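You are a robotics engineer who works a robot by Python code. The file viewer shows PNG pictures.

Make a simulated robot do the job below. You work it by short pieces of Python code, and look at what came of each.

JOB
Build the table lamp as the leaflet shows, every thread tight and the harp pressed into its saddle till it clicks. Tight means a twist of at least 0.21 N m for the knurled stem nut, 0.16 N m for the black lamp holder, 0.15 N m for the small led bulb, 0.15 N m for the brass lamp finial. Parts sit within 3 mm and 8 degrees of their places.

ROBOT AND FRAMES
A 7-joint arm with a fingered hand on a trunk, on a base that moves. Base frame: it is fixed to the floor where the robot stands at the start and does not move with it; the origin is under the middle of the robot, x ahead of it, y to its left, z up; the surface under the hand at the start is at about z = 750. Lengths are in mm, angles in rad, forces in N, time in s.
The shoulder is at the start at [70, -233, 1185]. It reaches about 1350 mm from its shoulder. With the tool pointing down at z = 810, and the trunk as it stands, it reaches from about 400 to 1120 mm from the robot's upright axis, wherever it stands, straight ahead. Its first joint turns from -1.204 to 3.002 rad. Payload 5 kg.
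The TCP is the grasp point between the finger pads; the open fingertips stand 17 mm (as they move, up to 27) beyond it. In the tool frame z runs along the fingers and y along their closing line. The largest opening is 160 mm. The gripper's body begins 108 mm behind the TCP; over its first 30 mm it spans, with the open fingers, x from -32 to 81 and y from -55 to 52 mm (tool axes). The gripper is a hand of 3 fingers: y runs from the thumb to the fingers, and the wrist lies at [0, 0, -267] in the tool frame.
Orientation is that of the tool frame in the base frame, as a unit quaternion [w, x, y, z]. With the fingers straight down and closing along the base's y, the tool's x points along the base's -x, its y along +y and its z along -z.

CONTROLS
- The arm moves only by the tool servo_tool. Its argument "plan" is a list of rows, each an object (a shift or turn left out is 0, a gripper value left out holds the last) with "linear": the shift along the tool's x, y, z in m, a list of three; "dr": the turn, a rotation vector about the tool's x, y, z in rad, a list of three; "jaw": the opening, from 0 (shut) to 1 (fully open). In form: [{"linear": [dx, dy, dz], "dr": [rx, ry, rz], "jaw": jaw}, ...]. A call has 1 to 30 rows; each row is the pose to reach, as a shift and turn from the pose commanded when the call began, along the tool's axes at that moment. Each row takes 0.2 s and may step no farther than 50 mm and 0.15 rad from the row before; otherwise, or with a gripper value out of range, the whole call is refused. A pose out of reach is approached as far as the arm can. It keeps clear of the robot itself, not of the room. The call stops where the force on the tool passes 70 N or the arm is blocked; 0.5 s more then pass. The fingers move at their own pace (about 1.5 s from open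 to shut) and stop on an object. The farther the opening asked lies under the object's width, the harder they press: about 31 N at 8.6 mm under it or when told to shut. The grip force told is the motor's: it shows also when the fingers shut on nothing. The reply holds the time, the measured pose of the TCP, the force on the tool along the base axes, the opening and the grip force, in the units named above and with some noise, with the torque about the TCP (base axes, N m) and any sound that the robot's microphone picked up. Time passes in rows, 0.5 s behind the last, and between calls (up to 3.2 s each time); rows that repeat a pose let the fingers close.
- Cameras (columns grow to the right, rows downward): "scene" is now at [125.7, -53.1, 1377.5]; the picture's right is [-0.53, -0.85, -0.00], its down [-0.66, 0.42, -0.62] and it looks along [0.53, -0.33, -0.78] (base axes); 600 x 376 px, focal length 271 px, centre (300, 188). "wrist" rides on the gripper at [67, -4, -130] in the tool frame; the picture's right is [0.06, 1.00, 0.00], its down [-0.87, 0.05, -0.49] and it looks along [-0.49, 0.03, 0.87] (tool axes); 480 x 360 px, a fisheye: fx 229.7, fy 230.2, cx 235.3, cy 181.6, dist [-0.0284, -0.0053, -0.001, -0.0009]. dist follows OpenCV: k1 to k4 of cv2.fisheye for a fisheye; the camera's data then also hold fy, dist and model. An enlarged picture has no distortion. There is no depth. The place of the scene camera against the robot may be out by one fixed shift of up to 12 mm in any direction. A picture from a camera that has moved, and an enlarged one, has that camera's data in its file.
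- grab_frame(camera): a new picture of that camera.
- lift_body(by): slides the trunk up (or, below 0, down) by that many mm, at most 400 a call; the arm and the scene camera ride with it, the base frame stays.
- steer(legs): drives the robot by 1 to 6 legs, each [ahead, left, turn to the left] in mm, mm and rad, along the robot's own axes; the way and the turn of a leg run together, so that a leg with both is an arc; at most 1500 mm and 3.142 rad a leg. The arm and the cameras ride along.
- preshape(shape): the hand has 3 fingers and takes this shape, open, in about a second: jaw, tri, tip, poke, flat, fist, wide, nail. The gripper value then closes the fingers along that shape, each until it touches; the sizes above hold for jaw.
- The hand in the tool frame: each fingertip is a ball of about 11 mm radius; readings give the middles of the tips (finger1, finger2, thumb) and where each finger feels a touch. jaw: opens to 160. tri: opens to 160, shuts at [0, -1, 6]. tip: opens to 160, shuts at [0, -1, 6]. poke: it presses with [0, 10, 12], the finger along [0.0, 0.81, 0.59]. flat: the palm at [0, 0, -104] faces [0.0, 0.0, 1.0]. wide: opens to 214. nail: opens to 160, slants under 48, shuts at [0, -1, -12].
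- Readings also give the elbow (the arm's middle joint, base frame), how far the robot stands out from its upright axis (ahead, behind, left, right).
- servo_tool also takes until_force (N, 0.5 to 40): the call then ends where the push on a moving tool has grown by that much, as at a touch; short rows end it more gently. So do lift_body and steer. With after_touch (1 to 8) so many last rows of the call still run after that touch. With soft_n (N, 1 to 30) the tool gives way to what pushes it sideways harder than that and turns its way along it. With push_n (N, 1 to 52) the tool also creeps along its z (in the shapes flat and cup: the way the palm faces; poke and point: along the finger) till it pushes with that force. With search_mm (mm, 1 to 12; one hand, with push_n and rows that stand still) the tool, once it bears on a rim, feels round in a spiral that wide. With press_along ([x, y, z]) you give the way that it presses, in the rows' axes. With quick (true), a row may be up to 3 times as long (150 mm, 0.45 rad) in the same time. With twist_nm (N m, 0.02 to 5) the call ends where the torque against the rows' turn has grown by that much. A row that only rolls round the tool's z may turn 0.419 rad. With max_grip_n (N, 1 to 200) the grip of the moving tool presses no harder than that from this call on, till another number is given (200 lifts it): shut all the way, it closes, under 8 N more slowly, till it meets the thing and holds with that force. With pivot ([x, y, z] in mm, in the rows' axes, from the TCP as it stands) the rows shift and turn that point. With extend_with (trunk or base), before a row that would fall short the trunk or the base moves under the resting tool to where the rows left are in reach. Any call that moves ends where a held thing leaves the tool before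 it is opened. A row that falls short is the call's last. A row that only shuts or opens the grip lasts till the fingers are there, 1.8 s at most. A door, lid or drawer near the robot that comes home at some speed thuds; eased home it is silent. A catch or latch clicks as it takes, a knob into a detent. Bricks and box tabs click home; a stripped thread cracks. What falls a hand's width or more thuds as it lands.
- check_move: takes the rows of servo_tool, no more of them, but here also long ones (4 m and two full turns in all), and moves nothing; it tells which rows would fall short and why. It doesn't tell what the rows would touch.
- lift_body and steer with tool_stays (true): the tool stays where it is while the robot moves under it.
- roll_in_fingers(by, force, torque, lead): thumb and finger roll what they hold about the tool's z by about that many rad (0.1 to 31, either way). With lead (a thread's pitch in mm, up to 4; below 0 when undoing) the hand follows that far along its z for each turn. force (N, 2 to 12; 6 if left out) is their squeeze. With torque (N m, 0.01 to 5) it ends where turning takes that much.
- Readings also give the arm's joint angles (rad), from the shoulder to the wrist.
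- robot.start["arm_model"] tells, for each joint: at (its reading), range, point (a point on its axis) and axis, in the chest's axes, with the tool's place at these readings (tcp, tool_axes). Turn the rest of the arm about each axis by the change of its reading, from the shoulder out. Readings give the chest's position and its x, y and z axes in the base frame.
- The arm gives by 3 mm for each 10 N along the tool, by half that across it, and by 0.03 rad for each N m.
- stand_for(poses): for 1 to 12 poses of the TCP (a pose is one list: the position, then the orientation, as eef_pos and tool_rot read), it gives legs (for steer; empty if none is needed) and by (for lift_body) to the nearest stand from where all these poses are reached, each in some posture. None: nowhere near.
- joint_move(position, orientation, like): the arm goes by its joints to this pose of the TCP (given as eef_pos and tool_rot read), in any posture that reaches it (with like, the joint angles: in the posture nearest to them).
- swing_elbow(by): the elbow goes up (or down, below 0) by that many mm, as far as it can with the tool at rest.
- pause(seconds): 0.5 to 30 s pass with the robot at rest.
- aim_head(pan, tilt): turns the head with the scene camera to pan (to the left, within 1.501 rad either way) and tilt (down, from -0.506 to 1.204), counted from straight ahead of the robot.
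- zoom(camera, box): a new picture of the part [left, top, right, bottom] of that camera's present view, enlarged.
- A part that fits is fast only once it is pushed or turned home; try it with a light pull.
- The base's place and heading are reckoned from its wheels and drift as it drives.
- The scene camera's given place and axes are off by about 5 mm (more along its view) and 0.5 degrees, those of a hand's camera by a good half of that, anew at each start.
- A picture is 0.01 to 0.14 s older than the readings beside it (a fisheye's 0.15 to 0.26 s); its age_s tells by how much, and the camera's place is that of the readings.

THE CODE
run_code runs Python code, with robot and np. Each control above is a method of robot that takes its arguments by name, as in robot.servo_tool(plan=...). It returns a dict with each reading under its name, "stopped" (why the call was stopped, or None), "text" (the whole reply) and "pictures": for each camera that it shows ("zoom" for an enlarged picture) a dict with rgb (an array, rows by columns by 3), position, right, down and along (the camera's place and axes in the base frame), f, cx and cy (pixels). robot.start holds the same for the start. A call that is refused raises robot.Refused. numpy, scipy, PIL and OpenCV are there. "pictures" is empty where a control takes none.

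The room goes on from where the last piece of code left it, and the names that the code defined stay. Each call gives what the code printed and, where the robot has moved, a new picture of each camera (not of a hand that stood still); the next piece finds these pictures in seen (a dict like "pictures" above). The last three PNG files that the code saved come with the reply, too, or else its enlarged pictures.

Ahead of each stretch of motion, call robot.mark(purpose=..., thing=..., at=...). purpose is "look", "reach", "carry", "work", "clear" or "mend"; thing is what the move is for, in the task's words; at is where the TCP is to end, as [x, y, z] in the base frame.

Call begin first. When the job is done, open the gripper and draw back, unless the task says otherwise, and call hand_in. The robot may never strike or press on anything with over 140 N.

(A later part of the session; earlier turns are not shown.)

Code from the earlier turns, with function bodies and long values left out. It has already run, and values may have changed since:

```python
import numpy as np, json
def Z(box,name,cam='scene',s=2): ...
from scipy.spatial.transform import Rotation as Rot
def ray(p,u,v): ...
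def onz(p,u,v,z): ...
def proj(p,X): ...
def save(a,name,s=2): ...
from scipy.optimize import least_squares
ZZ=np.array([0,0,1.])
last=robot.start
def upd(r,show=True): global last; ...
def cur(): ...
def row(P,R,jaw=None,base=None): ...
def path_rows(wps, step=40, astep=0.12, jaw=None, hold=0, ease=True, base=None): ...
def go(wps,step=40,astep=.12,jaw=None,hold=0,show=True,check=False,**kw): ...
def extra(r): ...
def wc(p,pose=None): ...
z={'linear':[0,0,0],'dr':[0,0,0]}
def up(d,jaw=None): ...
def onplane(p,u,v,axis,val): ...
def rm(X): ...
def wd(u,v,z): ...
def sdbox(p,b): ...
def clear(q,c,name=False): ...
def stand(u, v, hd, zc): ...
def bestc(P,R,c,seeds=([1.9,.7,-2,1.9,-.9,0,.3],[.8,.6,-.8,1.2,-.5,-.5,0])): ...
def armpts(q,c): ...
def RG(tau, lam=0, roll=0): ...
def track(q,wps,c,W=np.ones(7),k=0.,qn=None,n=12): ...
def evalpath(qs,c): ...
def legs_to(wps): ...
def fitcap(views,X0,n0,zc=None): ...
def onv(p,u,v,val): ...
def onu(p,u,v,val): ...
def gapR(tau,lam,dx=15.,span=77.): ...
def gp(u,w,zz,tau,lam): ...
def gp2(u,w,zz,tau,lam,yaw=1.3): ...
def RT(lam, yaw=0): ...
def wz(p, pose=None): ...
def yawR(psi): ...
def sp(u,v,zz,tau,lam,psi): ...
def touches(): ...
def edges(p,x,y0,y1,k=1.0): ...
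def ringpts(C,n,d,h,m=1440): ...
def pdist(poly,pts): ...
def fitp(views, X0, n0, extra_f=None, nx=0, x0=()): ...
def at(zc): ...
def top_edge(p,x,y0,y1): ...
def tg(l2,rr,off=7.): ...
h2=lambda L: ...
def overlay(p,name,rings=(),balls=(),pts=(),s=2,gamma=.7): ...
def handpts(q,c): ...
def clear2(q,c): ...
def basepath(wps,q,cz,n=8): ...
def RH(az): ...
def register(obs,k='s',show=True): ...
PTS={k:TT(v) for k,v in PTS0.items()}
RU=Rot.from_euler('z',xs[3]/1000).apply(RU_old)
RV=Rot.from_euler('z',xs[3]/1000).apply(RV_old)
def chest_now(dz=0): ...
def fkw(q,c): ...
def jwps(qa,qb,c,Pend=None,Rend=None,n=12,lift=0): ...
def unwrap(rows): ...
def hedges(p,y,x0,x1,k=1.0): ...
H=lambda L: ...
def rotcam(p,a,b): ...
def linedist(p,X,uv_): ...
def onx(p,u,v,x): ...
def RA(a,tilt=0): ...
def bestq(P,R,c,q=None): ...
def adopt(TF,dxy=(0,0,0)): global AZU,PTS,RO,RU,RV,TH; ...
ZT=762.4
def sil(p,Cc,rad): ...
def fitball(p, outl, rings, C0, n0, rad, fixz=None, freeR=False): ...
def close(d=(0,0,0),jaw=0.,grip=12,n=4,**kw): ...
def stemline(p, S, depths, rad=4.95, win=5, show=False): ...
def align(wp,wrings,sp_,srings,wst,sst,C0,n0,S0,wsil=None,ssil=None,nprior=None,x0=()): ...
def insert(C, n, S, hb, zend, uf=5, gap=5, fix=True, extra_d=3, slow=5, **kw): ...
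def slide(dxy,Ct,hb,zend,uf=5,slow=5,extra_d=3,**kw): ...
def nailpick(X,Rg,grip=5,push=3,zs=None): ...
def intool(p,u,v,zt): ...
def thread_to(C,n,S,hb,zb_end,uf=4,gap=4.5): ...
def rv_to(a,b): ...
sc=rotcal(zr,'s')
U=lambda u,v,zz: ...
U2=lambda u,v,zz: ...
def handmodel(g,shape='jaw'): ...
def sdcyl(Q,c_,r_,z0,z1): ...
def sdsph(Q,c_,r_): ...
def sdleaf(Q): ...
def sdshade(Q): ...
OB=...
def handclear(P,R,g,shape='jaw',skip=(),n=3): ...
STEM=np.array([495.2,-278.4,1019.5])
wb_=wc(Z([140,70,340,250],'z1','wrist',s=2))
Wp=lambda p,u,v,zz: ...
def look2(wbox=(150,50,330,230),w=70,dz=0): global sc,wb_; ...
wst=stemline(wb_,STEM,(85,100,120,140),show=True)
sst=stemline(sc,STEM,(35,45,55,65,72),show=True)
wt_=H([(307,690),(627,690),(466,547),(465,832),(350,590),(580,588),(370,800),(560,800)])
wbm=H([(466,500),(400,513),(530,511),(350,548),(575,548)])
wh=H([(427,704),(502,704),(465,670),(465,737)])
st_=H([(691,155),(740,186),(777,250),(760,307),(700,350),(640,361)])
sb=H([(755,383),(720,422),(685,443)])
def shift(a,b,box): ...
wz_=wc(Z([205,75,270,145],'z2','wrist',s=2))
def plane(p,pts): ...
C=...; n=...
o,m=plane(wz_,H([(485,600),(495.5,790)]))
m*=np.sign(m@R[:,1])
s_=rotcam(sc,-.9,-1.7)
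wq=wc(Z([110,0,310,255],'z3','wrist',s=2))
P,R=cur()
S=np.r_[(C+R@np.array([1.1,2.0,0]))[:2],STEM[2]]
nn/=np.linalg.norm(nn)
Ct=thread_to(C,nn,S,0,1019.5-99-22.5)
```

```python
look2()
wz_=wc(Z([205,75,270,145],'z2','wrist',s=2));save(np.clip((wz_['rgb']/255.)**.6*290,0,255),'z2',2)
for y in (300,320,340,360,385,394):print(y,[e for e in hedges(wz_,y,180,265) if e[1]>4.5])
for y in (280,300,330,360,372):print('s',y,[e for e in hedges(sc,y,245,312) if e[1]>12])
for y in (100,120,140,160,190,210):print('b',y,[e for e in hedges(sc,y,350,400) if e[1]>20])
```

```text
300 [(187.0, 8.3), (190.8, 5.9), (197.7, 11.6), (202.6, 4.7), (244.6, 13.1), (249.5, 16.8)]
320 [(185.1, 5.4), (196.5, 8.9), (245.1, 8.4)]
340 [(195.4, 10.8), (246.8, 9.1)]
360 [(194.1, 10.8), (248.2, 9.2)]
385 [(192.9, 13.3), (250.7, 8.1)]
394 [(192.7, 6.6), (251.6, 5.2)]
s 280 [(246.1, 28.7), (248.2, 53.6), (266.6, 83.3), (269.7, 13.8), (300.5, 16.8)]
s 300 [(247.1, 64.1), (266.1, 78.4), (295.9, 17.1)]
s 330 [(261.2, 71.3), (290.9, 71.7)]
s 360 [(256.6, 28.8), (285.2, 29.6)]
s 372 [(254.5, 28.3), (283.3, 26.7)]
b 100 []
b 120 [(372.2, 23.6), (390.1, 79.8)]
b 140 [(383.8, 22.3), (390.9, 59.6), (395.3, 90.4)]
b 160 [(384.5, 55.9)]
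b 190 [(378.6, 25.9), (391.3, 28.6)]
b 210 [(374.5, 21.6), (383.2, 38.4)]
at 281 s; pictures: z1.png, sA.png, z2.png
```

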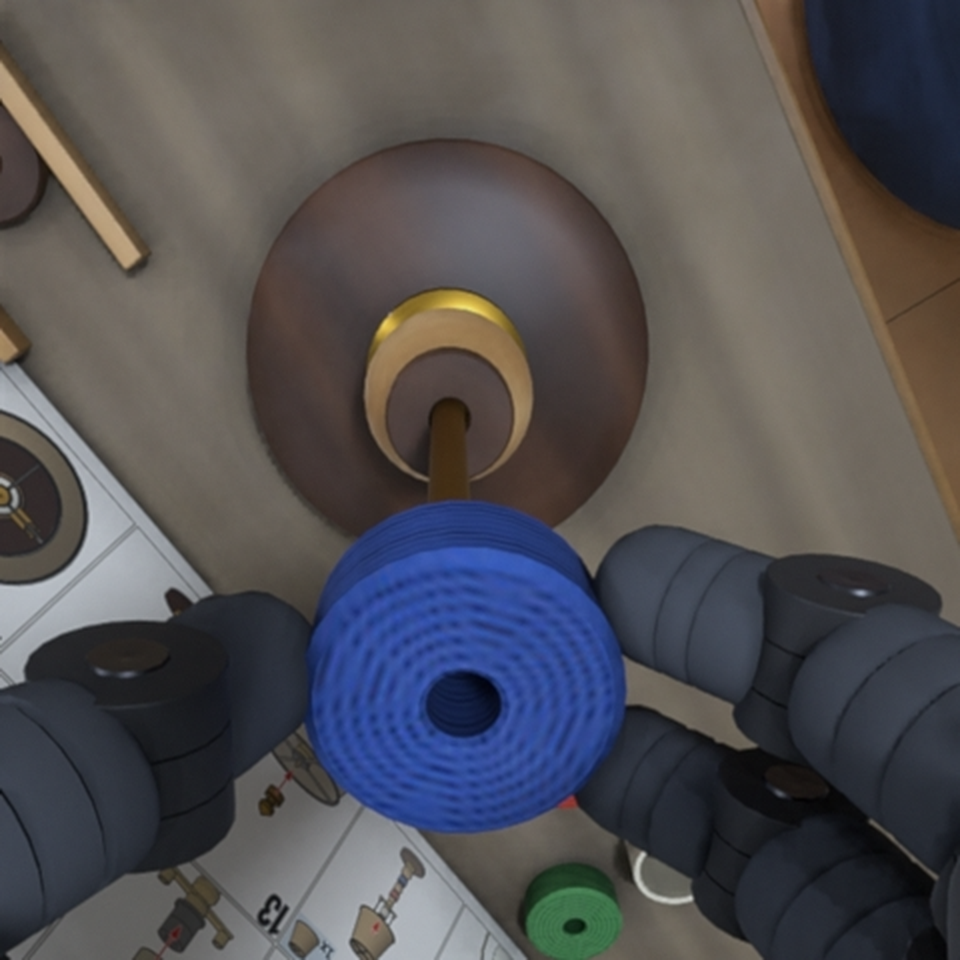

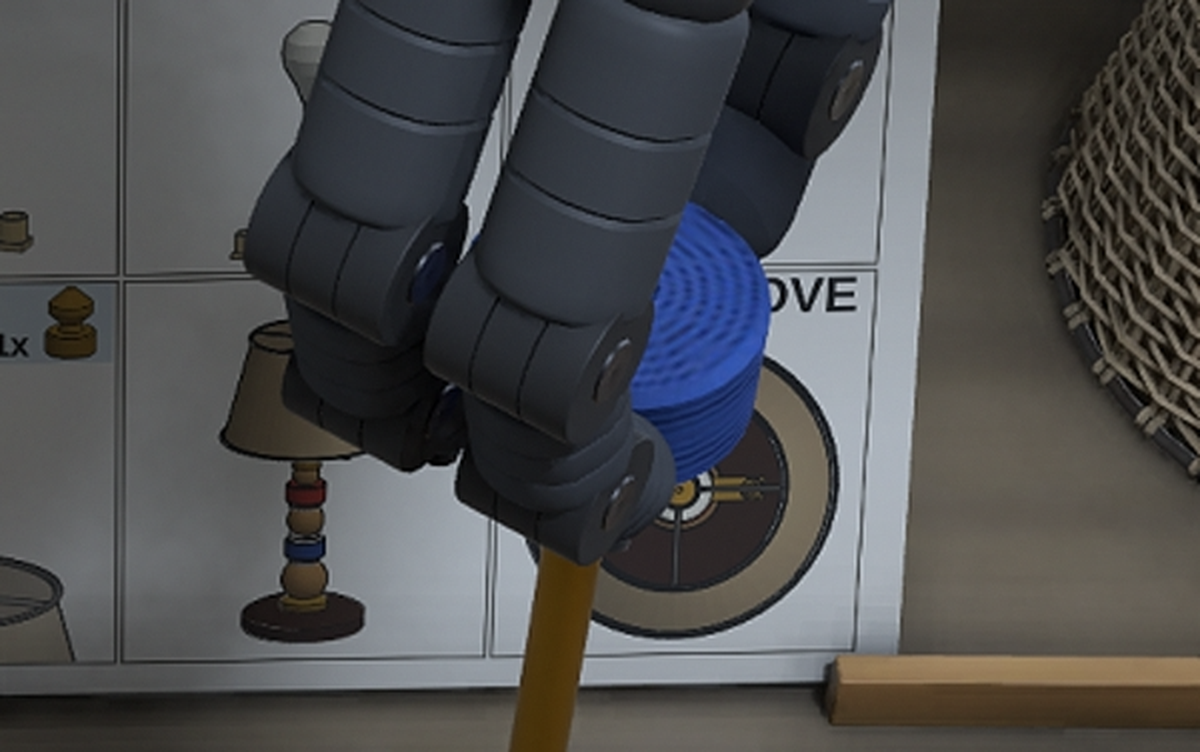

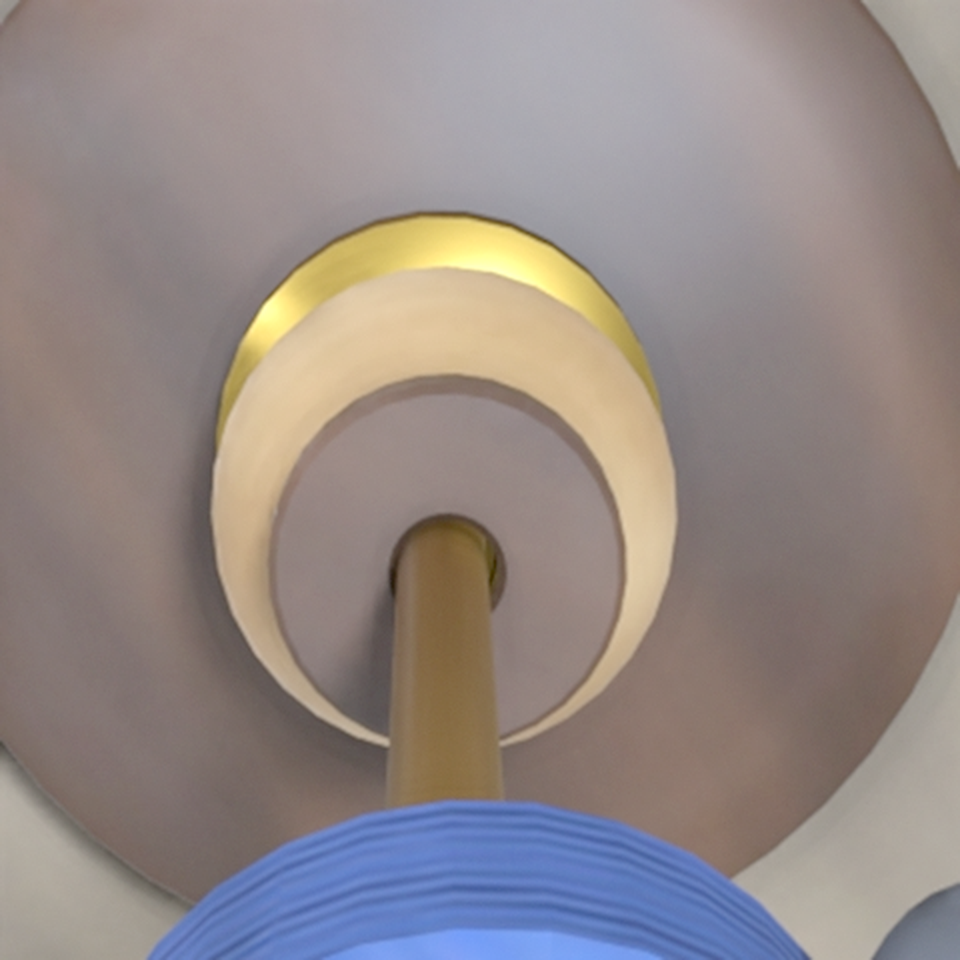

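```python
print(wz_['age_s'],sc['age_s'])
P,R=cur();C0=P+R@Ct
wt2=[(a-.3,b) for a,b in wt_];wbm2=[(a-.3,b) for a,b in wbm];wh2=[(a-.4,b) for a,b in wh]
st_=H([(689,200),(740,238),(770,295),(755,352),(700,396),(635,410)]);sb=H([(750,424),(718,461),(678,484)])
wl=[(221.0,300),(220.8,320),(221.1,340),(221.15,360),(221.8,385),(222.15,394)]
sst=[(276.05,330),(270.9,360),(268.9,372),(281,300)]
# the wrist line is given in wz_, so carry it over to wb_
wst=[tuple(proj(wb_,ray(wz_,*u)[0]+ray(wz_,*u)[1]*300)[0]) for u in wl]
C,n,S=align(wb_,[(48,22,wt2),(48,0,wbm2),(lambda x:x[0],22,wh2)],sc,[(48,22,st_),(48,0,sb)],wst,sst,C0,ZZ,STEM,x0=(11.3,),nprior=60)
print('in tool',R.T@(C-P),'n',n*100,'stem',S,'S-C tool',R.T@(S-C))
o,m=plane(wz_,wl);m*=np.sign(m@R[:,1]);print('plane tilt deg',np.degrees(m[2]),'hole off plane',(np.r_[C[:2],STEM[2]]-o)@m)
X=Wp(wz_,448,571,857);print('disc hole',R.T@(X-C))
```

```text
0.195 0.041
res [ 1.  -0.3 -0.2 -0.6 -0.8 -0.1  1.7  1.1  0.5  0.1 -1.3 -0.7 -0.1 -0.7  0.8  1.8 -2.   0.3  0.8 -0.6 -0.4 -1.  -1.2 -1.6  1.7  2.4 -0.2 -0.3 -0.1
 -0.1  0.3  0.4 -0.1  0.1  0.  -0.  -0.  -0.1  0.3 -0.7] scene rot [-1.2 -3.6] [11.35]
in tool [-1.68  1.68 23.34] n [-0.    1.22 99.99] stem [ 497.69 -277.59 1019.5 ] S-C tool [-0.97 -2.16 -2.24]
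plane tilt deg -0.192503742789548 hole off plane 1.8438328056000663
disc hole [  0.06  -1.68 160.26]
at 281 s; pictures: none, as the robot has not moved
```

```python
def thread2(dxy_tool,zb_now,zb_end,uf=4,lift=.7):
    # shift by dxy (tool axes, level), then straight down
    P,R=cur();d=R@np.r_[dxy_tool,0];d[2]=0;D=zb_now-zb_end
    zs=[-lift,.5,2,3.5,5.5,8,12]
    zs=[k for k in zs if k<D-4]
    while zs[-1]+22<D-4:zs.append(zs[-1]+20)
    zs+=[k for k in (D-4,D-1.5,D) if k>zs[-1]]
    rows=[row(P+d-[0,0,k],R) for k in zs]
    r=upd(robot.servo_tool(plan=rows,until_force=uf));extra(r)
    print('went down',round(P[2]-cur()[0][2],1),'of',round(D,1))
thread2((-.65,-1.9),1017.3,897.5)
```

```text
t 287.4 stop None pos [495.5, -278.9, 920.5] az 188.5 tilt 0.0 roll 0.0 F [-0.5, -0.3, -0.4] T [0.01, -0.02, 0.05] gap 39.5 grip 11.9
     {'fingertips': [[15.3, 30.4, 5.5], [-14.8, 30.1, 4.9], [0.5, -30.9, 5.0]], 'touch': [[11.6, 22.6, 5.9], [-12.4, 22.7, 5.8], [-1.3, -21.9, 5.0]], 'joint angles': [1.82, 0.764, -2.124, 2.143, -1.159, -0.052, 0.592], 'elbow': [188.5, -514.2, 1456.1], "joints allow a turn about the tool's z of": [2.443, -3.665]}
['touch: [[11.6, 22.6, 5.9], [-12.4, 22.7, 5.8], [-1.3, -21.9, 5.0]]', "joints allow a turn about the tool's z of: [2.443, -3.665]"]
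went down 120.1 of 119.8
at 287 s; pictures: scene, wrist
```

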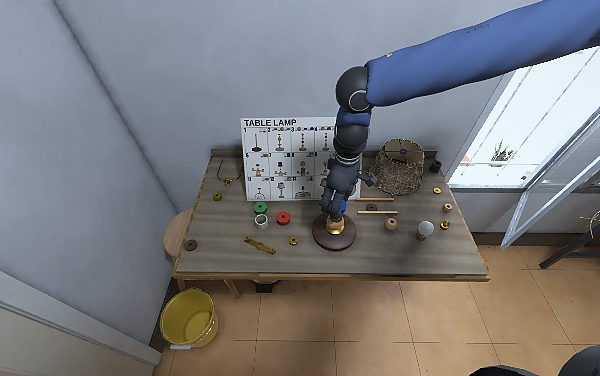

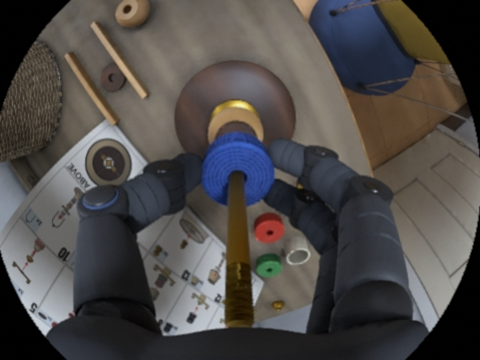

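```python
STEM=np.array([496.9,-277.0,1019.5]);STK=879
SU=rm(STEM)[:2];print(SU)
OB['lamp']=lambda Q:np.minimum(np.minimum(sdcyl(Q,SU+[-1,0],76,ZT,789),sdcyl(Q,SU,29,ZT,STK)),sdcyl(Q,SU,5,ZT,1020))
OB.pop('blue')
def railbox(Q,p0,p1,wid):
    d=np.array(p1)-p0;L=np.linalg.norm(d);d=d/L;q=Q[:,:2]-p0;return sdbox(np.stack([q@d,q@[-d[1],d[0]],Q[:,2]],1),([0,0,ZT],[L,wid,777.5]))
OB['railF']=lambda Q:railbox(Q,np.array([583.7,258.2]),[723.3,254.3],7.4);OB['railB']=lambda Q:railbox(Q,np.array([585.3,318.7]),[725.4,314.2],7.4)
def pathclear(rows,g0,shape,skip=(),base=None):
    P0,R0=base or cur();out=[];g=g0
    for rw in rows:
        if 'jaw' in rw:g+=np.clip(rw['jaw']*160-g,-21,21)
        out.append(handclear(P0+R0@np.array(rw['linear'])*1000,R0@Rot.from_rotvec(rw['dr']).as_matrix(),g,shape if g<60 else 'jaw',skip,1)[0])
    return out
TH_=np.array([0,-35.7,-12.5])
def thumbpose(u,v,h,tilt):
    R_=RA(-91.7,0)@Rot.from_rotvec([-np.radians(tilt),0,0]).as_matrix();return wd(u,v,ZT+h)-R_@TH_,R_
P,R=cur()
wps=[(P+R[:,0]*50+[0,0,12],R),(wd(625,215,905),RA(-62,0)),thumbpose(671,285,62,9),thumbpose(671,285.3,30,12)]
rows=path_rows(wps,32,.12,jaw=48/160,hold=2)
for i in (0,1):rows[i]['jaw']=1.
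print(len(rows),pathclear(rows,160,'nail'),robot.check_move(plan=rows)['text'][:30])
for u,t in [(671,12),(660,12),(648,12),(642,9),(635,4),(628,0)]:print(u,t,handclear(*thumbpose(u,285.3+(671-u)*.03,13.5,t),48,'nail'))
```

```text
[489.92 188.73]
15 [(1.9, 'lamp'), (21.7, 'lamp'), (32.7, 'lamp'), (29.8, 'lamp'), (30.9, 'lamp'), (46.0, 'lamp'), (56.1, 'lamp'), (67.9, 'lamp'), (69.1, 'lamp'), (56.0, 'leaflet'), (39.3, 'leaflet'), (21.5, 'railF'), (14.6, 'railF'), (14.6, 'railF'), (14.6, 'railF')] every row is in reach
fingerti
671 12 [(4.2, 'railF'), (9.9, 'railB'), (27.1, 'leaflet')]
660 12 [(4.3, 'railF'), (9.9, 'railB'), (26.7, 'leaflet')]
648 12 [(5.4, 'railF'), (10.7, 'railB'), (26.4, 'leaflet')]
642 9 [(6.7, 'railF'), (11.6, 'railB'), (21.9, 'lamp')]
635 4 [(8.8, 'railF'), (14.7, 'lamp'), (15.3, 'railB')]
628 0 [(9.2, 'railF'), (9.8, 'lamp'), (17.4, 'railB')]
at 287 s; pictures: scene, wrist
```

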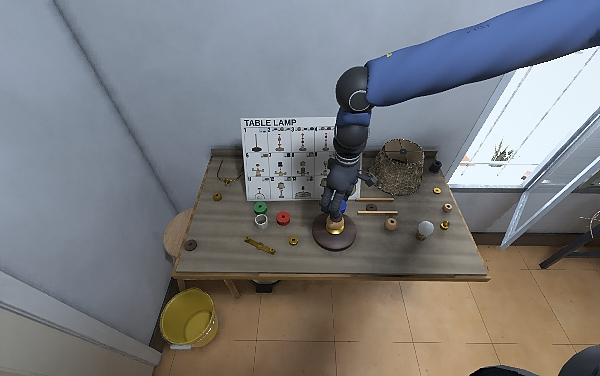

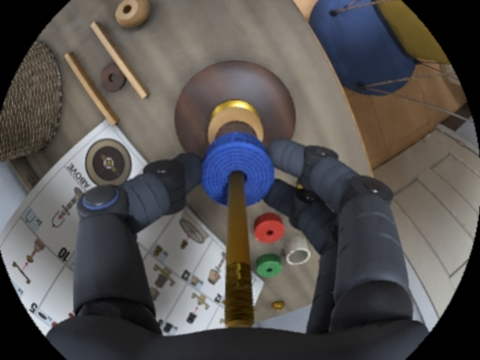

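```python
robot.mark(purpose='clear',thing='blue cylinder',at=[float(v) for v in wps[0][0]])
r=upd(robot.preshape(shape='nail'))
robot.mark(purpose='reach',thing='dark disc',at=[float(v) for v in thumbpose(671,285.3,13.5,12)[0]])
rows=path_rows(wps,32,.12,jaw=48/160,hold=2)
for i in (0,1):rows[i]['jaw']=1.
r=upd(robot.servo_tool(plan=rows));extra(r)
wb_=wc(Z([130,90,340,250],'z1','wrist',s=2))
```

```text
t 288.3 stop None pos [495.6, -278.7, 920.7] az 188.5 tilt 0.0 roll 0.0 F [0.9, -0.2, 0.7] T [0.03, -0.01, -0.01] gap 158.4 grip 0.0
     {'fingertips': [[14.5, 84.6, 7.8], [-14.7, 84.3, 8.4], [0.0, -89.2, 6.5]], 'joint angles': [1.82, 0.764, -2.124, 2.143, -1.159, -0.052, 0.592], 'elbow': [188.5, -514.2, 1456.1]}
t 291.7 stop None pos [468.1, -447.7, 787.2] az 134.4 tilt 0.1 roll 12.1 F [-0.9, 0.6, -0.6] T [0.02, 0.02, -0.03] gap 48.4 grip 0.0
     {'mean force': [0.07, -0.03, -0.01], 'fingertips': [[14.9, 34.1, -12.7], [-14.7, 34.1, -11.7], [0.5, -36.1, -12.9]], 'joint angles': [1.607, 1.03, -2.14, 1.819, -0.867, 0.005, 0.962], 'elbow': [51.8, -541.3, 1362.5], "joints allow a turn about the tool's z of": [2.094, -4.014]}
['mean force: [0.07, -0.03, -0.01]', "joints allow a turn about the tool's z of: [2.094, -4.014]"]
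at 292 s; pictures: scene, wrist, z1.png
```

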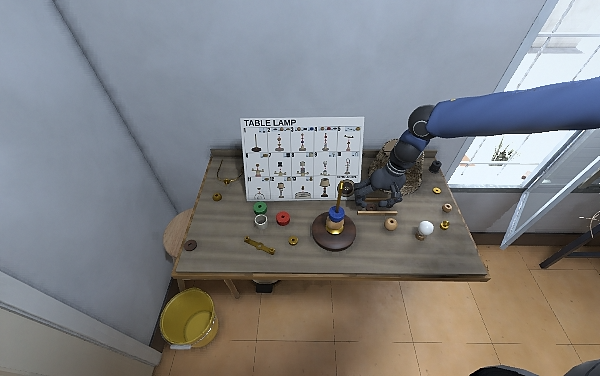

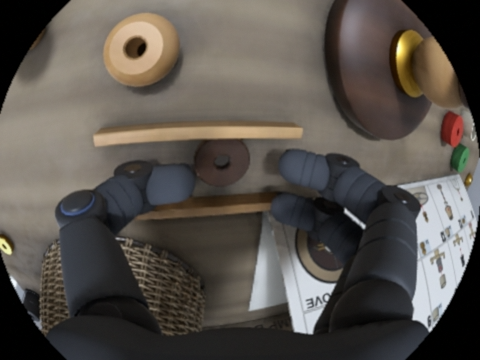

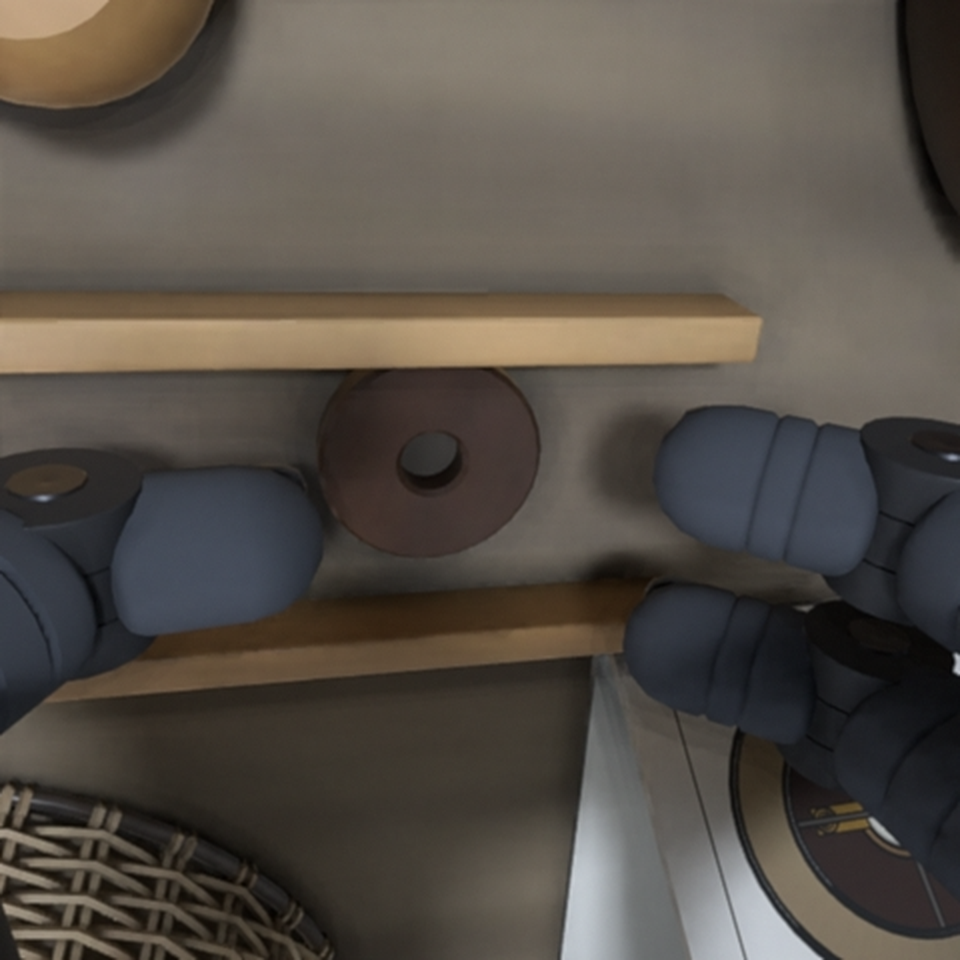

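```python
P,R=cur()
for zz in (768.4,769.4):
    X=Wp(wb_,430,463,zz);print('disc',rm(X),[np.linalg.norm(Wp(wb_,u,v,zz-1)[:2]-X[:2]).round(2) for u,v in[(318,455),(540,452),(425,557)]])
print('rail inner',rm(Wp(wb_,756,361,777.4)),rm(Wp(wb_,300,370,777.4)),'thumb',rm(P+R@TH_))
wm=wc(Z([95,5,190,95],'z2','wrist',s=2))
```

```text
disc [638.95 284.86 768.4 ] [np.float64(19.73), np.float64(20.67), np.float64(20.22)]
disc [639.11 284.38 769.4 ] [np.float64(19.6), np.float64(20.53), np.float64(20.08)]
rail inner [583.79 265.3  777.4 ] [660.68 263.29 777.4 ] thumb [670.78 284.45 791.92]
at 292 s; pictures: z2.png
```

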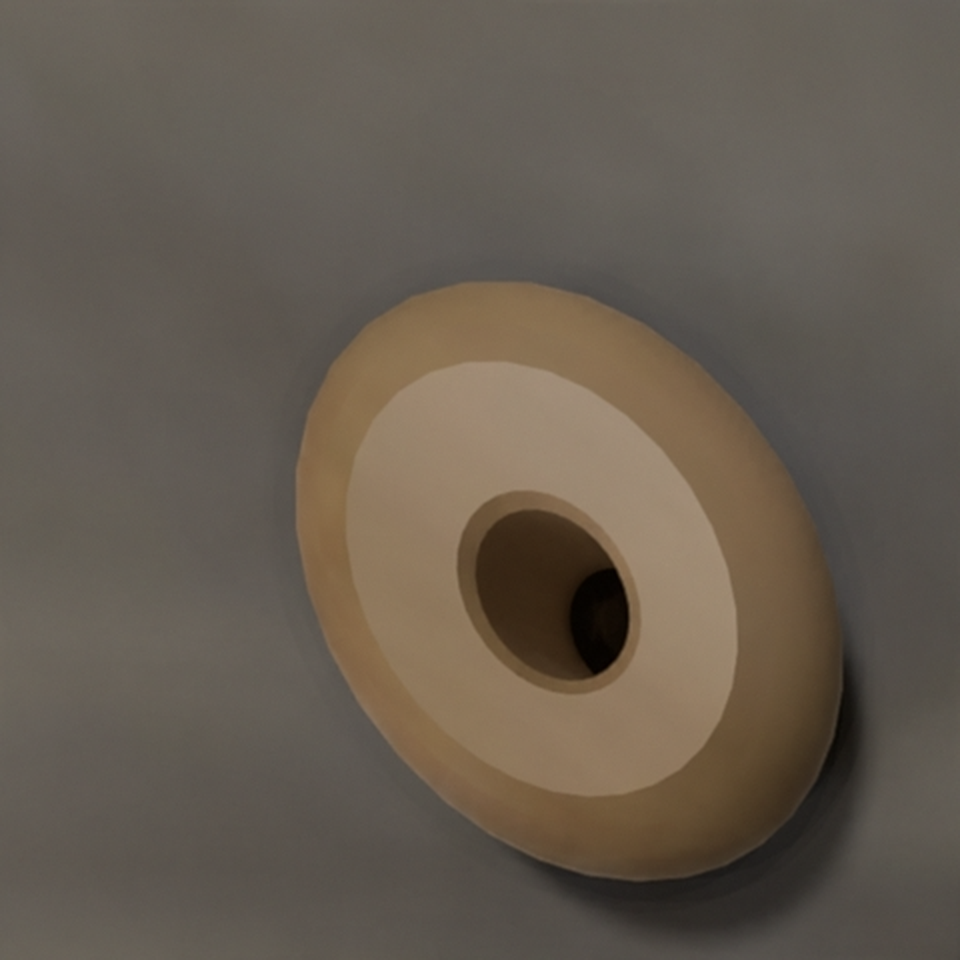

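```python
BM=Wp(wm,549,592,797.4);print('ballM',rm(BM))
robot.mark(purpose='work',thing='dark disc',at=[float(v) for v in thumbpose(627,286.5,13.5,0)[0]])
seq=[(673,285.4,21,12),(673,285.4,15,12),(671,285.4,13.3,12),(665,285.5,13.3,12),(657,285.7,13.3,12),(649,285.9,13.3,11.5),(642,286.1,13.3,8.5),(635,286.3,13.3,4.5),(629.5,286.4,13.3,1.2),(627,286.5,13.3,0),(627,286.5,13.3,0)]
r=upd(robot.servo_tool(plan=[row(*thumbpose(*s_)) for s_ in seq],until_force=6));extra(r)
wb_=wc(Z([160,110,320,240],'z1','wrist',s=2))
```

```text
ballM [687.41 204.63 797.4 ]
t 294.8 stop None pos [498.6, -418.5, 763.1] az 134.8 tilt 0.2 roll 0.2 F [-0.4, -0.1, 0.3] T [0.04, 0.02, -0.05] gap 48.6 grip 0.2
     {'fingertips': [[14.9, 34.1, -12.7], [-14.7, 34.1, -11.7], [0.5, -36.1, -12.9]], 'joint angles': [1.578, 0.834, -2.159, 1.784, -0.993, -0.12, 1.122], 'elbow': [158.9, -528.3, 1361.2], "joints allow a turn about the tool's z of": [1.92, -4.189]}
["joints allow a turn about the tool's z of: [1.92, -4.189]"]
at 295 s; pictures: scene, wrist, z1.png
```

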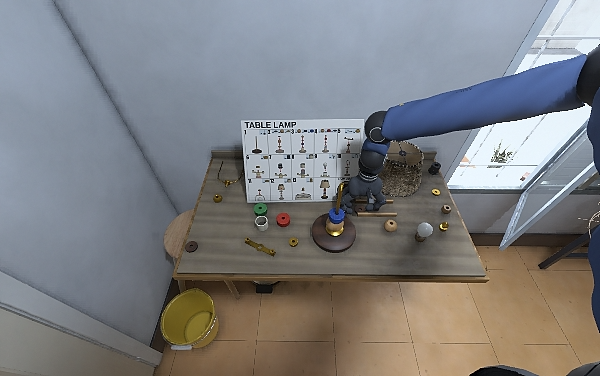

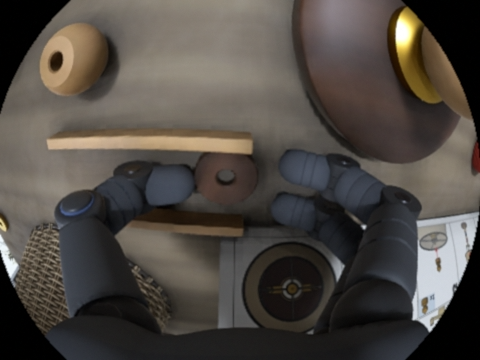

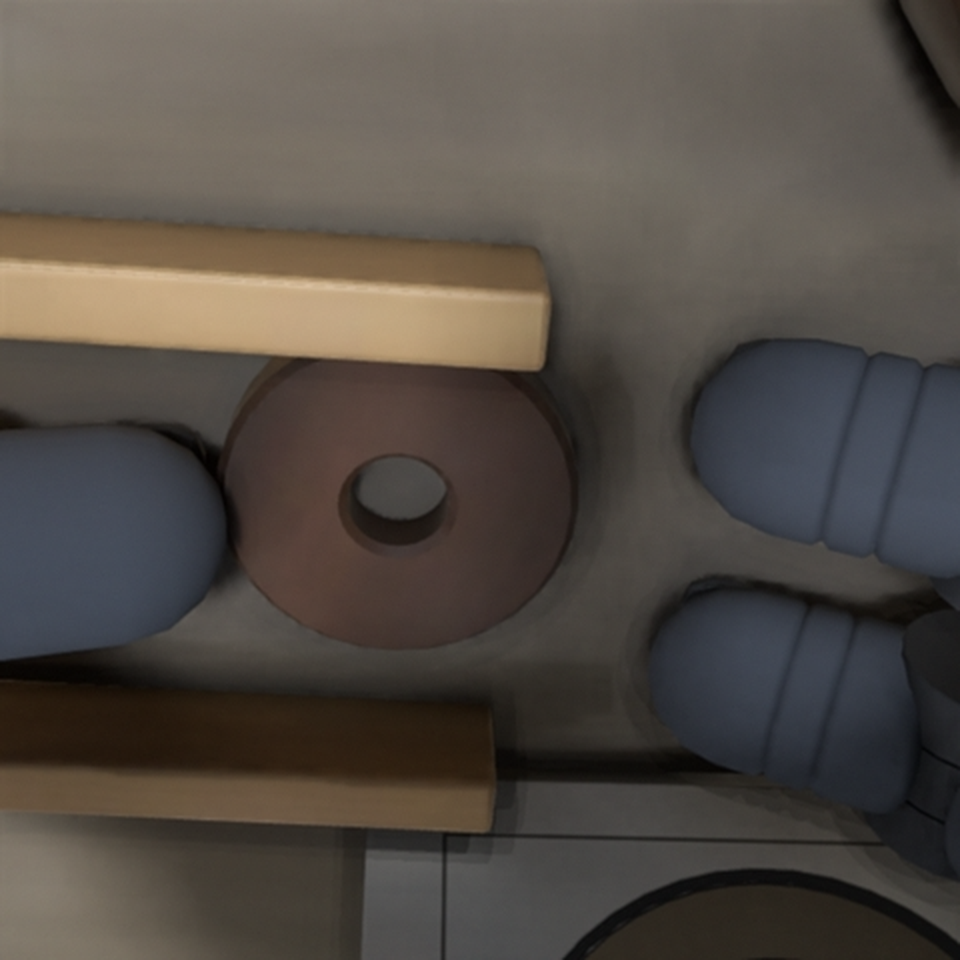

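```python
P,R=cur();X=Wp(wb_,397,505,768.9);xt=R.T@(X-P);print(xt)
def nailclose(dx=0.,dy=0.,roll=-1.5,n=7,grip=5,push=3):
    rw=dict(linear=[dx/1000,dy/1000,0],dr=[float(np.radians(roll)),0,0])
    r=upd(robot.servo_tool(plan=[dict(rw) for _ in range(n)],push_n=push));extra(r)
    if not(last['force'][2]>1.5 or last['mean force'][2]>1.5):
        r=upd(robot.servo_tool(plan=[dict(z)]*5,push_n=push));extra(r)
    assert last['force'][2]>1.5 or last['mean force'][2]>1.5
    r=upd(robot.servo_tool(plan=[dict(z,jaw=0)]*4,push_n=push,max_grip_n=grip));extra(r)
nailclose(dx=float(np.clip(xt[0],-1.5,1.5)),n=6)
r=upd(robot.servo_tool(plan=[up(4),up(10),up(18),up(24),up(24)]));extra(r)
wb_=wc(Z([185,130,290,225],'z1','wrist',s=2));save(np.clip((wb_['rgb']/255.)**.6*290,0,255),'z1',2)
```

```text
[ 0.88 -6.15 -5.82]
t 296.2 stop None pos [497.3, -417.4, 761.0] az 135.0 tilt -0.1 roll 1.3 F [-0.9, 0.2, 3.5] T [-0.04, 0.1, -0.01] gap 48.6 grip 0.0
     {'mean force': [-0.08, -0.28, 1.97], 'fingertips': [[14.9, 34.1, -12.7], [-14.7, 34.1, -11.7], [0.5, -36.1, -12.9]], 'touch': [None, None, [0.3, -35.9, -1.9]], 'joint angles': [1.571, 0.846, -2.154, 1.782, -0.977, -0.113, 1.108], 'elbow': [152.7, -530.2, 1358.7], "joints allow a turn about the tool's z of": [1.92, -4.189]}
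['mean force: [-0.08, -0.28, 1.97]', 'touch: [-, -, [0.3, -35.9, -1.9]]', "joints allow a turn about the tool's z of: [1.92, -4.189]"]
t 297.8 stop None pos [496.5, -418.0, 760.5] az 135.0 tilt -0.1 roll 1.3 F [-0.1, -0.4, 2.7] T [-0.05, 0.05, 0.02] gap 30.1 grip 5.2
     {'mean force': [0.06, -0.15, 2.5], 'fingertips': [[15.3, 25.3, -11.6], [-15.1, 24.3, -12.2], [0.0, -28.0, -14.4]], 'touch': [[10.5, 17.3, -6.6], [-10.9, 17.6, -5.8], [0.8, -22.2, -6.9]], 'joint angles': [1.569, 0.848, -2.154, 1.782, -0.976, -0.113, 1.107], 'elbow': [152.7, -530.2, 1358.7], "joints allow a turn about the tool's z of": [1.92, -4.189]}
['mean force: [0.06, -0.15, 2.5]', 'touch: [[10.5, 17.3, -6.6], [-10.9, 17.6, -5.8], [0.8, -22.2, -6.9]]', "joints allow a turn about the tool's z of: [1.92, -4.189]"]
t 299.0 stop None pos [498.7, -418.5, 785.3] az 134.8 tilt 0.2 roll 1.4 F [0.4, 0.0, 0.5] T [-0.02, 0.01, 0.02] gap 29.0 grip 4.1
     {'fingertips': [[14.6, 23.9, -11.2], [-14.6, 22.3, -12.1], [0.2, -27.1, -12.4]], 'touch': [[10.2, 17.5, -5.6], [-9.6, 16.0, -6.7], [0.5, -20.0, -3.8]], 'joint angles': [1.597, 0.864, -2.138, 1.81, -1.009, -0.103, 1.117], 'elbow': [143.9, -530.8, 1371.3], "joints allow a turn about the tool's z of": [1.92, -4.189]}
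['touch: [[10.2, 17.5, -5.6], [-9.6, 16.0, -6.7], [0.5, -20.0, -3.8]]', "joints allow a turn about the tool's z of: [1.92, -4.189]"]
at 299 s; pictures: scene, wrist, z1.png
```

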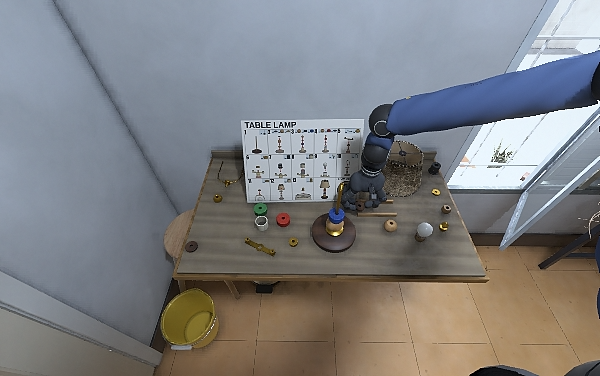

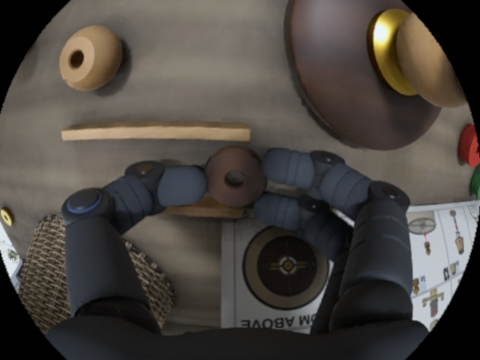

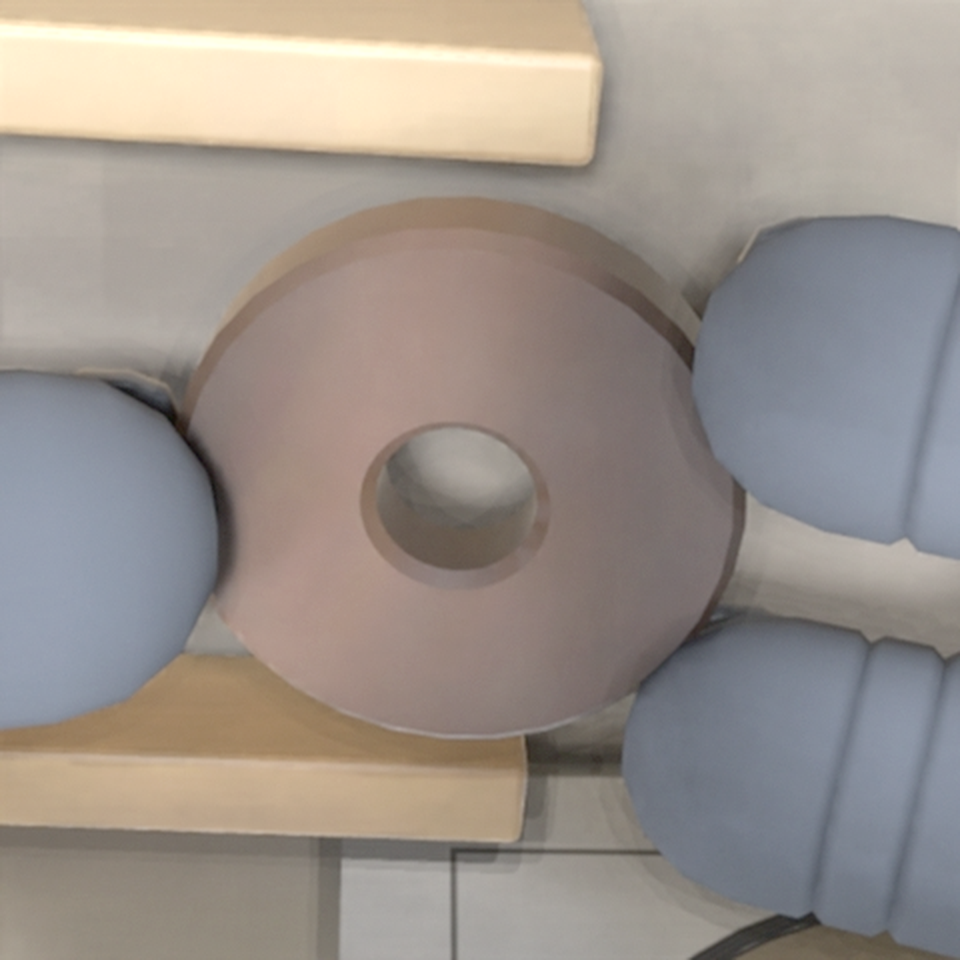

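```python
def discfit(p,outer5,outer0,h13,h11,h11b,C0):
    rings=[(40,5,H(outer5)),(40,-.75,H(outer0)),(13.2,6,H(h13)),(11.2,5,H(h11)),(11.2,-.75,H(h11b))]
    C,n,xx,e=fitp([(p,[r_ for r_ in rings if len(r_[2])])],C0,ZZ);P,R=cur();print('disc in tool',R.T@(C-P),'n tool',R.T@n*100,'err',e);return C,n
P,R=cur()
C,n=discfit(wb_,[(455,228),(300,271),(600,266),(215,350),(746,505),(470,740),(350,716),(580,718),(270,670)],[(455,197),(350,214),(560,213),(640,257)],[(360,500),(550,505),(455,421),(455,589)],[(377,497),(538,502),(457,428),(455,569)],[(460,528),(400,505),(515,512)],P+R@np.array([0,0,-1]))
Ct=R.T@(C+2.5*n-P);nt=R.T@n
def level(Rn,nt):return Rot.from_rotvec(rv_to(Rn@nt,ZZ)).as_matrix()@Rn
Rs=level(RA(-60,0),nt);Ph=STEM+[0,0,3.5+7]-Rs@Ct
robot.mark(purpose='carry',thing='dark disc',at=[float(v) for v in np.r_[Ph[:2],921]])
wps=[(P+[0,0,60]+RU*8-RV*6,R),(wd(600,245,985),level(RA(-72,0),nt)),(Ph+[0,0,14]+RU*40+RV*15,Rs),(Ph,Rs)]
print(pathclear(path_rows(wps,30,.12),29,'nail'))
r=go(wps,step=30,hold=2,check=True);extra(r)
wt=wc(Z([195,138,275,215],'z2','wrist',s=2));save(np.clip((wt['rgb']/255.)**.55*290,0,255),'z2',2)
wz_=wc(Z([205,75,270,145],'z3','wrist',s=2));save(np.clip((wz_['rgb']/255.)**.6*290,0,255),'z3',2)
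```

```text
disc in tool [ 1.26 -0.24 -2.35] n tool [  0.73  -4.43 -99.9 ] err 2.12
[(30.4, 'railF'), (43.5, 'leaflet'), (55.9, 'leaflet'), (63.8, 'lamp'), (56.5, 'lamp'), (48.9, 'lamp'), (42.6, 'lamp'), (41.9, 'lamp'), (33.9, 'lamp'), (27.8, 'lamp'), (19.0, 'lamp'), (17.1, 'lamp'), (16.3, 'lamp')]
t 302.3 stop None pos [498.8, -277.7, 1024.2] az 166.3 tilt -0.5 roll -2.6 F [0.0, -0.5, -0.6] T [-0.03, 0.01, 0.02] gap 27.6 grip 5.2
     {'mean force': [0.09, 0.22, -0.1], 'fingertips': [[14.6, 23.9, -11.2], [-14.6, 22.3, -12.1], [0.2, -27.1, -12.4]], 'touch': [[10.1, 16.7, -5.4], [-10.7, 15.4, -7.0], [1.0, -19.2, -2.6]], 'joint angles': [1.974, 0.745, -2.094, 2.192, -1.253, 0.082, 1.044], 'elbow': [184.3, -498.3, 1532.9], "joints allow a turn about the tool's z of": [1.92, -4.014]}
['mean force: [0.09, 0.22, -0.1]', 'touch: [[10.1, 16.7, -5.4], [-10.7, 15.4, -7.0], [1.0, -19.2, -2.6]]', "joints allow a turn about the tool's z of: [1.92, -4.014]"]
at 302 s; pictures: scene, wrist, z2.png, z3.png
```

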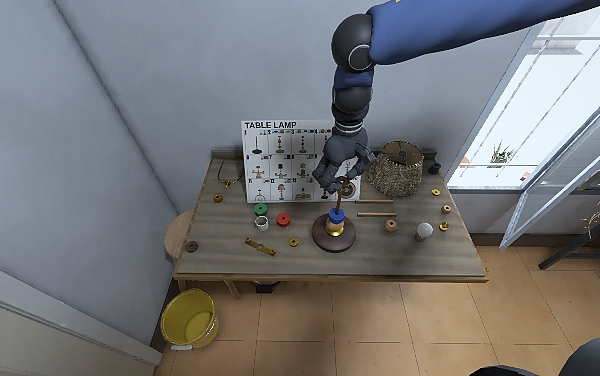

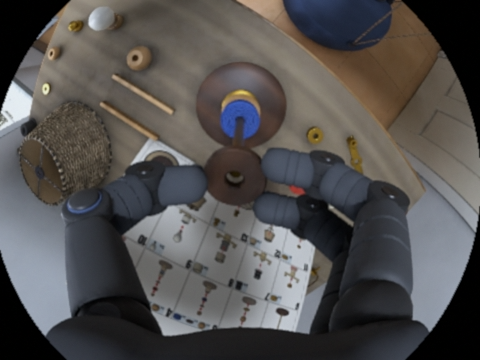

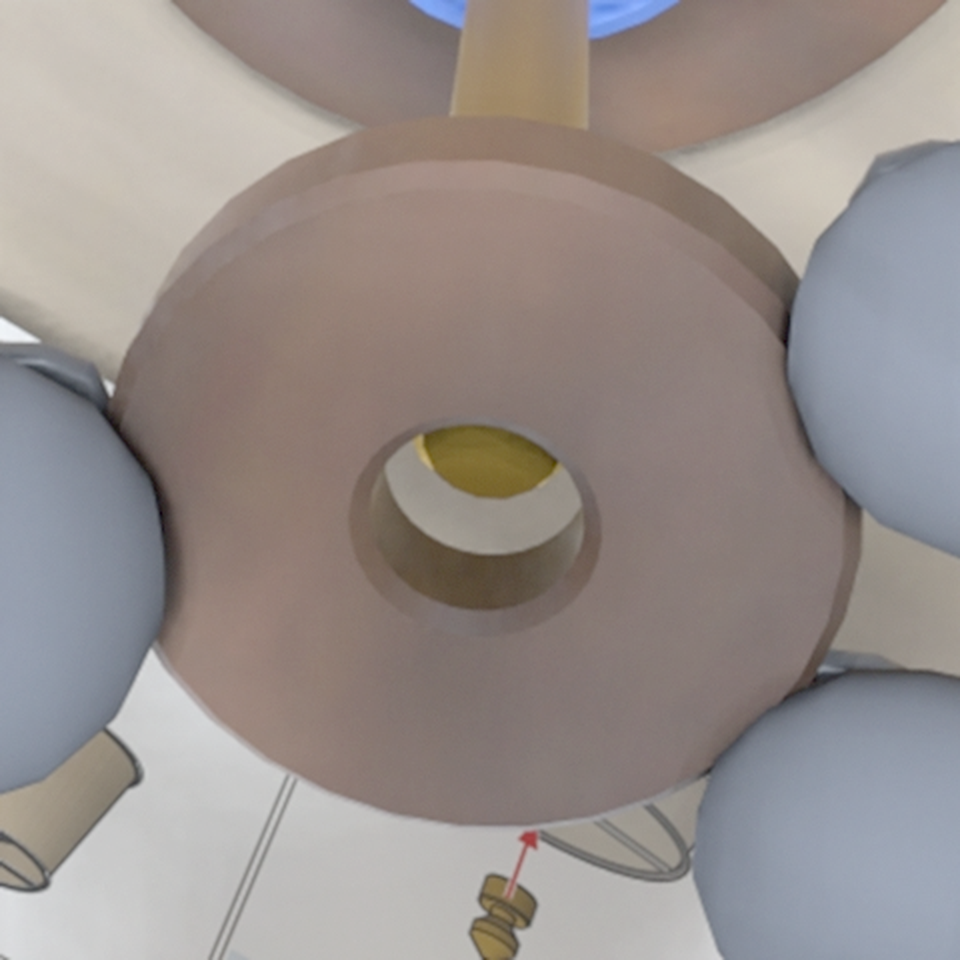

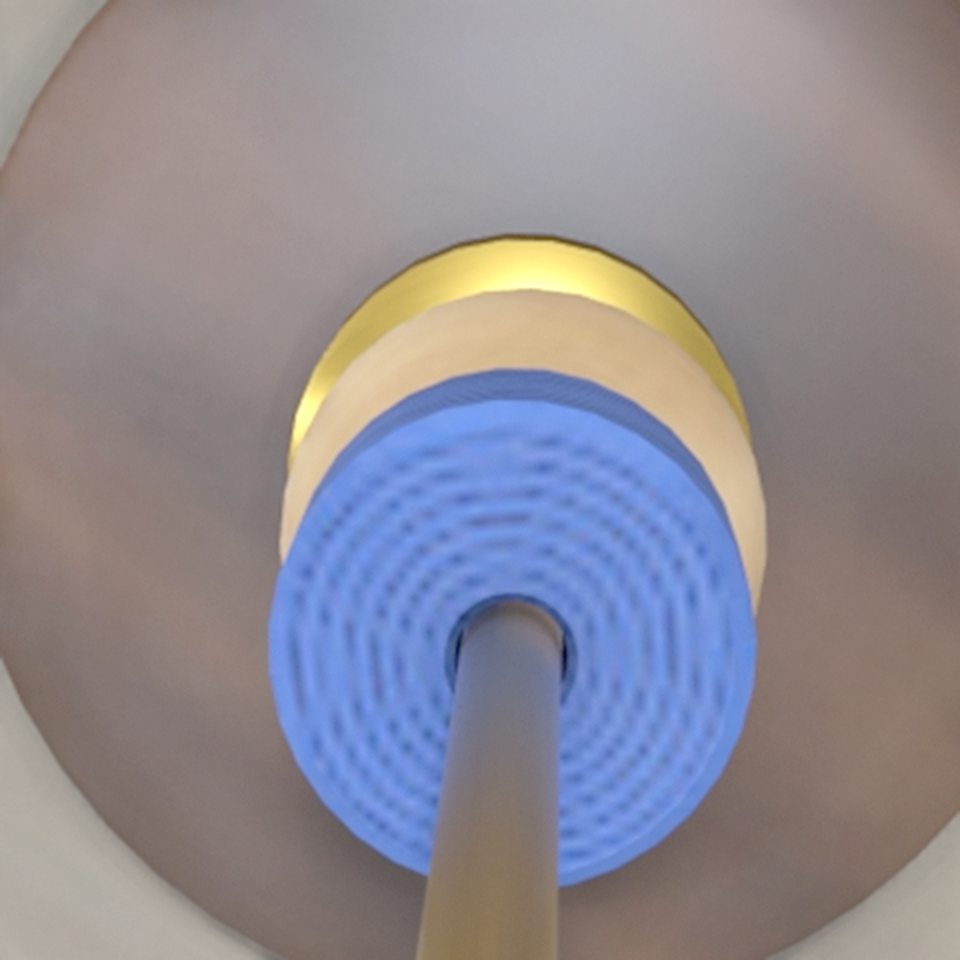

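```python
def topcircle(p,pts,r0=4.3):
    Q=np.array([onz(p,u,v,STEM[2]-.3) for u,v in H(pts)])
    rr=least_squares(lambda x:np.hypot(*(Q[:,:2]-x[:2]).T)-r0,STEM[:2]);rf=least_squares(lambda x:np.hypot(*(Q[:,:2]-x[:2]).T)-x[2],[*STEM[:2],r0])
    print('top circle',rr.x,'free',rf.x);return np.r_[rr.x,STEM[2]]
P,R=cur()
C,n=discfit(wt,[(470,160),(300,194),(600,182),(190,268),(700,235),(860,530),(490,827),(380,809),(620,810),(240,742)],[(485,116),(380,128),(600,131),(700,179),(270,172)],[(349,520),(602,528),(476,416),(476,637)],[(371,512),(584,520),(480,424),(480,609)],[(490,555),(410,518),(565,532)],P+R@Ct)
S=topcircle(wt,[(415,437),(430,468),(460,489),(495,499),(535,487),(558,462)]);print('S-C',R.T@(S-C),(S-C),'blue hole',Wp(wz_,512,657,878),'n',n*100)
X=Wp(wz_,512,657,878)
assert np.linalg.norm(X[:2]-S[:2])<2.5
S[:2]=.75*S[:2]+.25*X[:2]
Ct=thread_to(C+2.5*n,n,S,3.5,1019.5-99+1)
```

```text
disc in tool [ 1.42 -0.22 -2.37] n tool [ -2.59  -9.69 -99.5 ] err 2.41
top circle [ 498.58 -277.72] free [ 498.56 -277.71    4.31]
S-C [-1.25  0.36  7.07] [ 1.16 -0.24 -7.09] blue hole [ 498.62 -277.97  878.  ] n [ 2.13 -5.84 99.81]
t 305.5 stop stopped in row 10: the force on the tool changed by as much as was asked; the commanded pose now lies on the row's line, as far along as the tool got pos [499.4, -278.8, 993.1] az 166.3 tilt 1.4 roll -5.5 F [-0.7, 0.9, -0.2] T [-0.02, 0.0, -0.02] gap 27.3 grip 5.3
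     {'fingertips': [[14.6, 23.9, -11.2], [-14.6, 22.3, -12.1], [0.2, -27.1, -12.4]], 'touch': [[11.1, 16.4, -7.4], [-9.7, 16.5, -5.0], [1.7, -20.0, -1.3]], 'joint angles': [1.944, 0.714, -2.124, 2.204, -1.243, -0.017, 1.082], 'elbow': [208.1, -498.5, 1520.6], "joints allow a turn about the tool's z of": [1.92, -4.014], 'stopped in row 10': "the force on the tool changed by as much as was asked; the commanded pose now lies on the row's line, as far along as the tool got"}
['touch: [[11.1, 16.4, -7.4], [-9.7, 16.5, -5.0], [1.7, -20.0, -1.3]]', "joints allow a turn about the tool's z of: [1.92, -4.014]", "stopped in row 10: the force on the tool changed by as much as was asked; the commanded pose now lies on the row's line, as far along as the tool got"]
rows 15 bottom z 994.4 want 921.5 stem top in tool [  0.41  -1.74 -26.37]
at 305 s; pictures: scene, wrist
```

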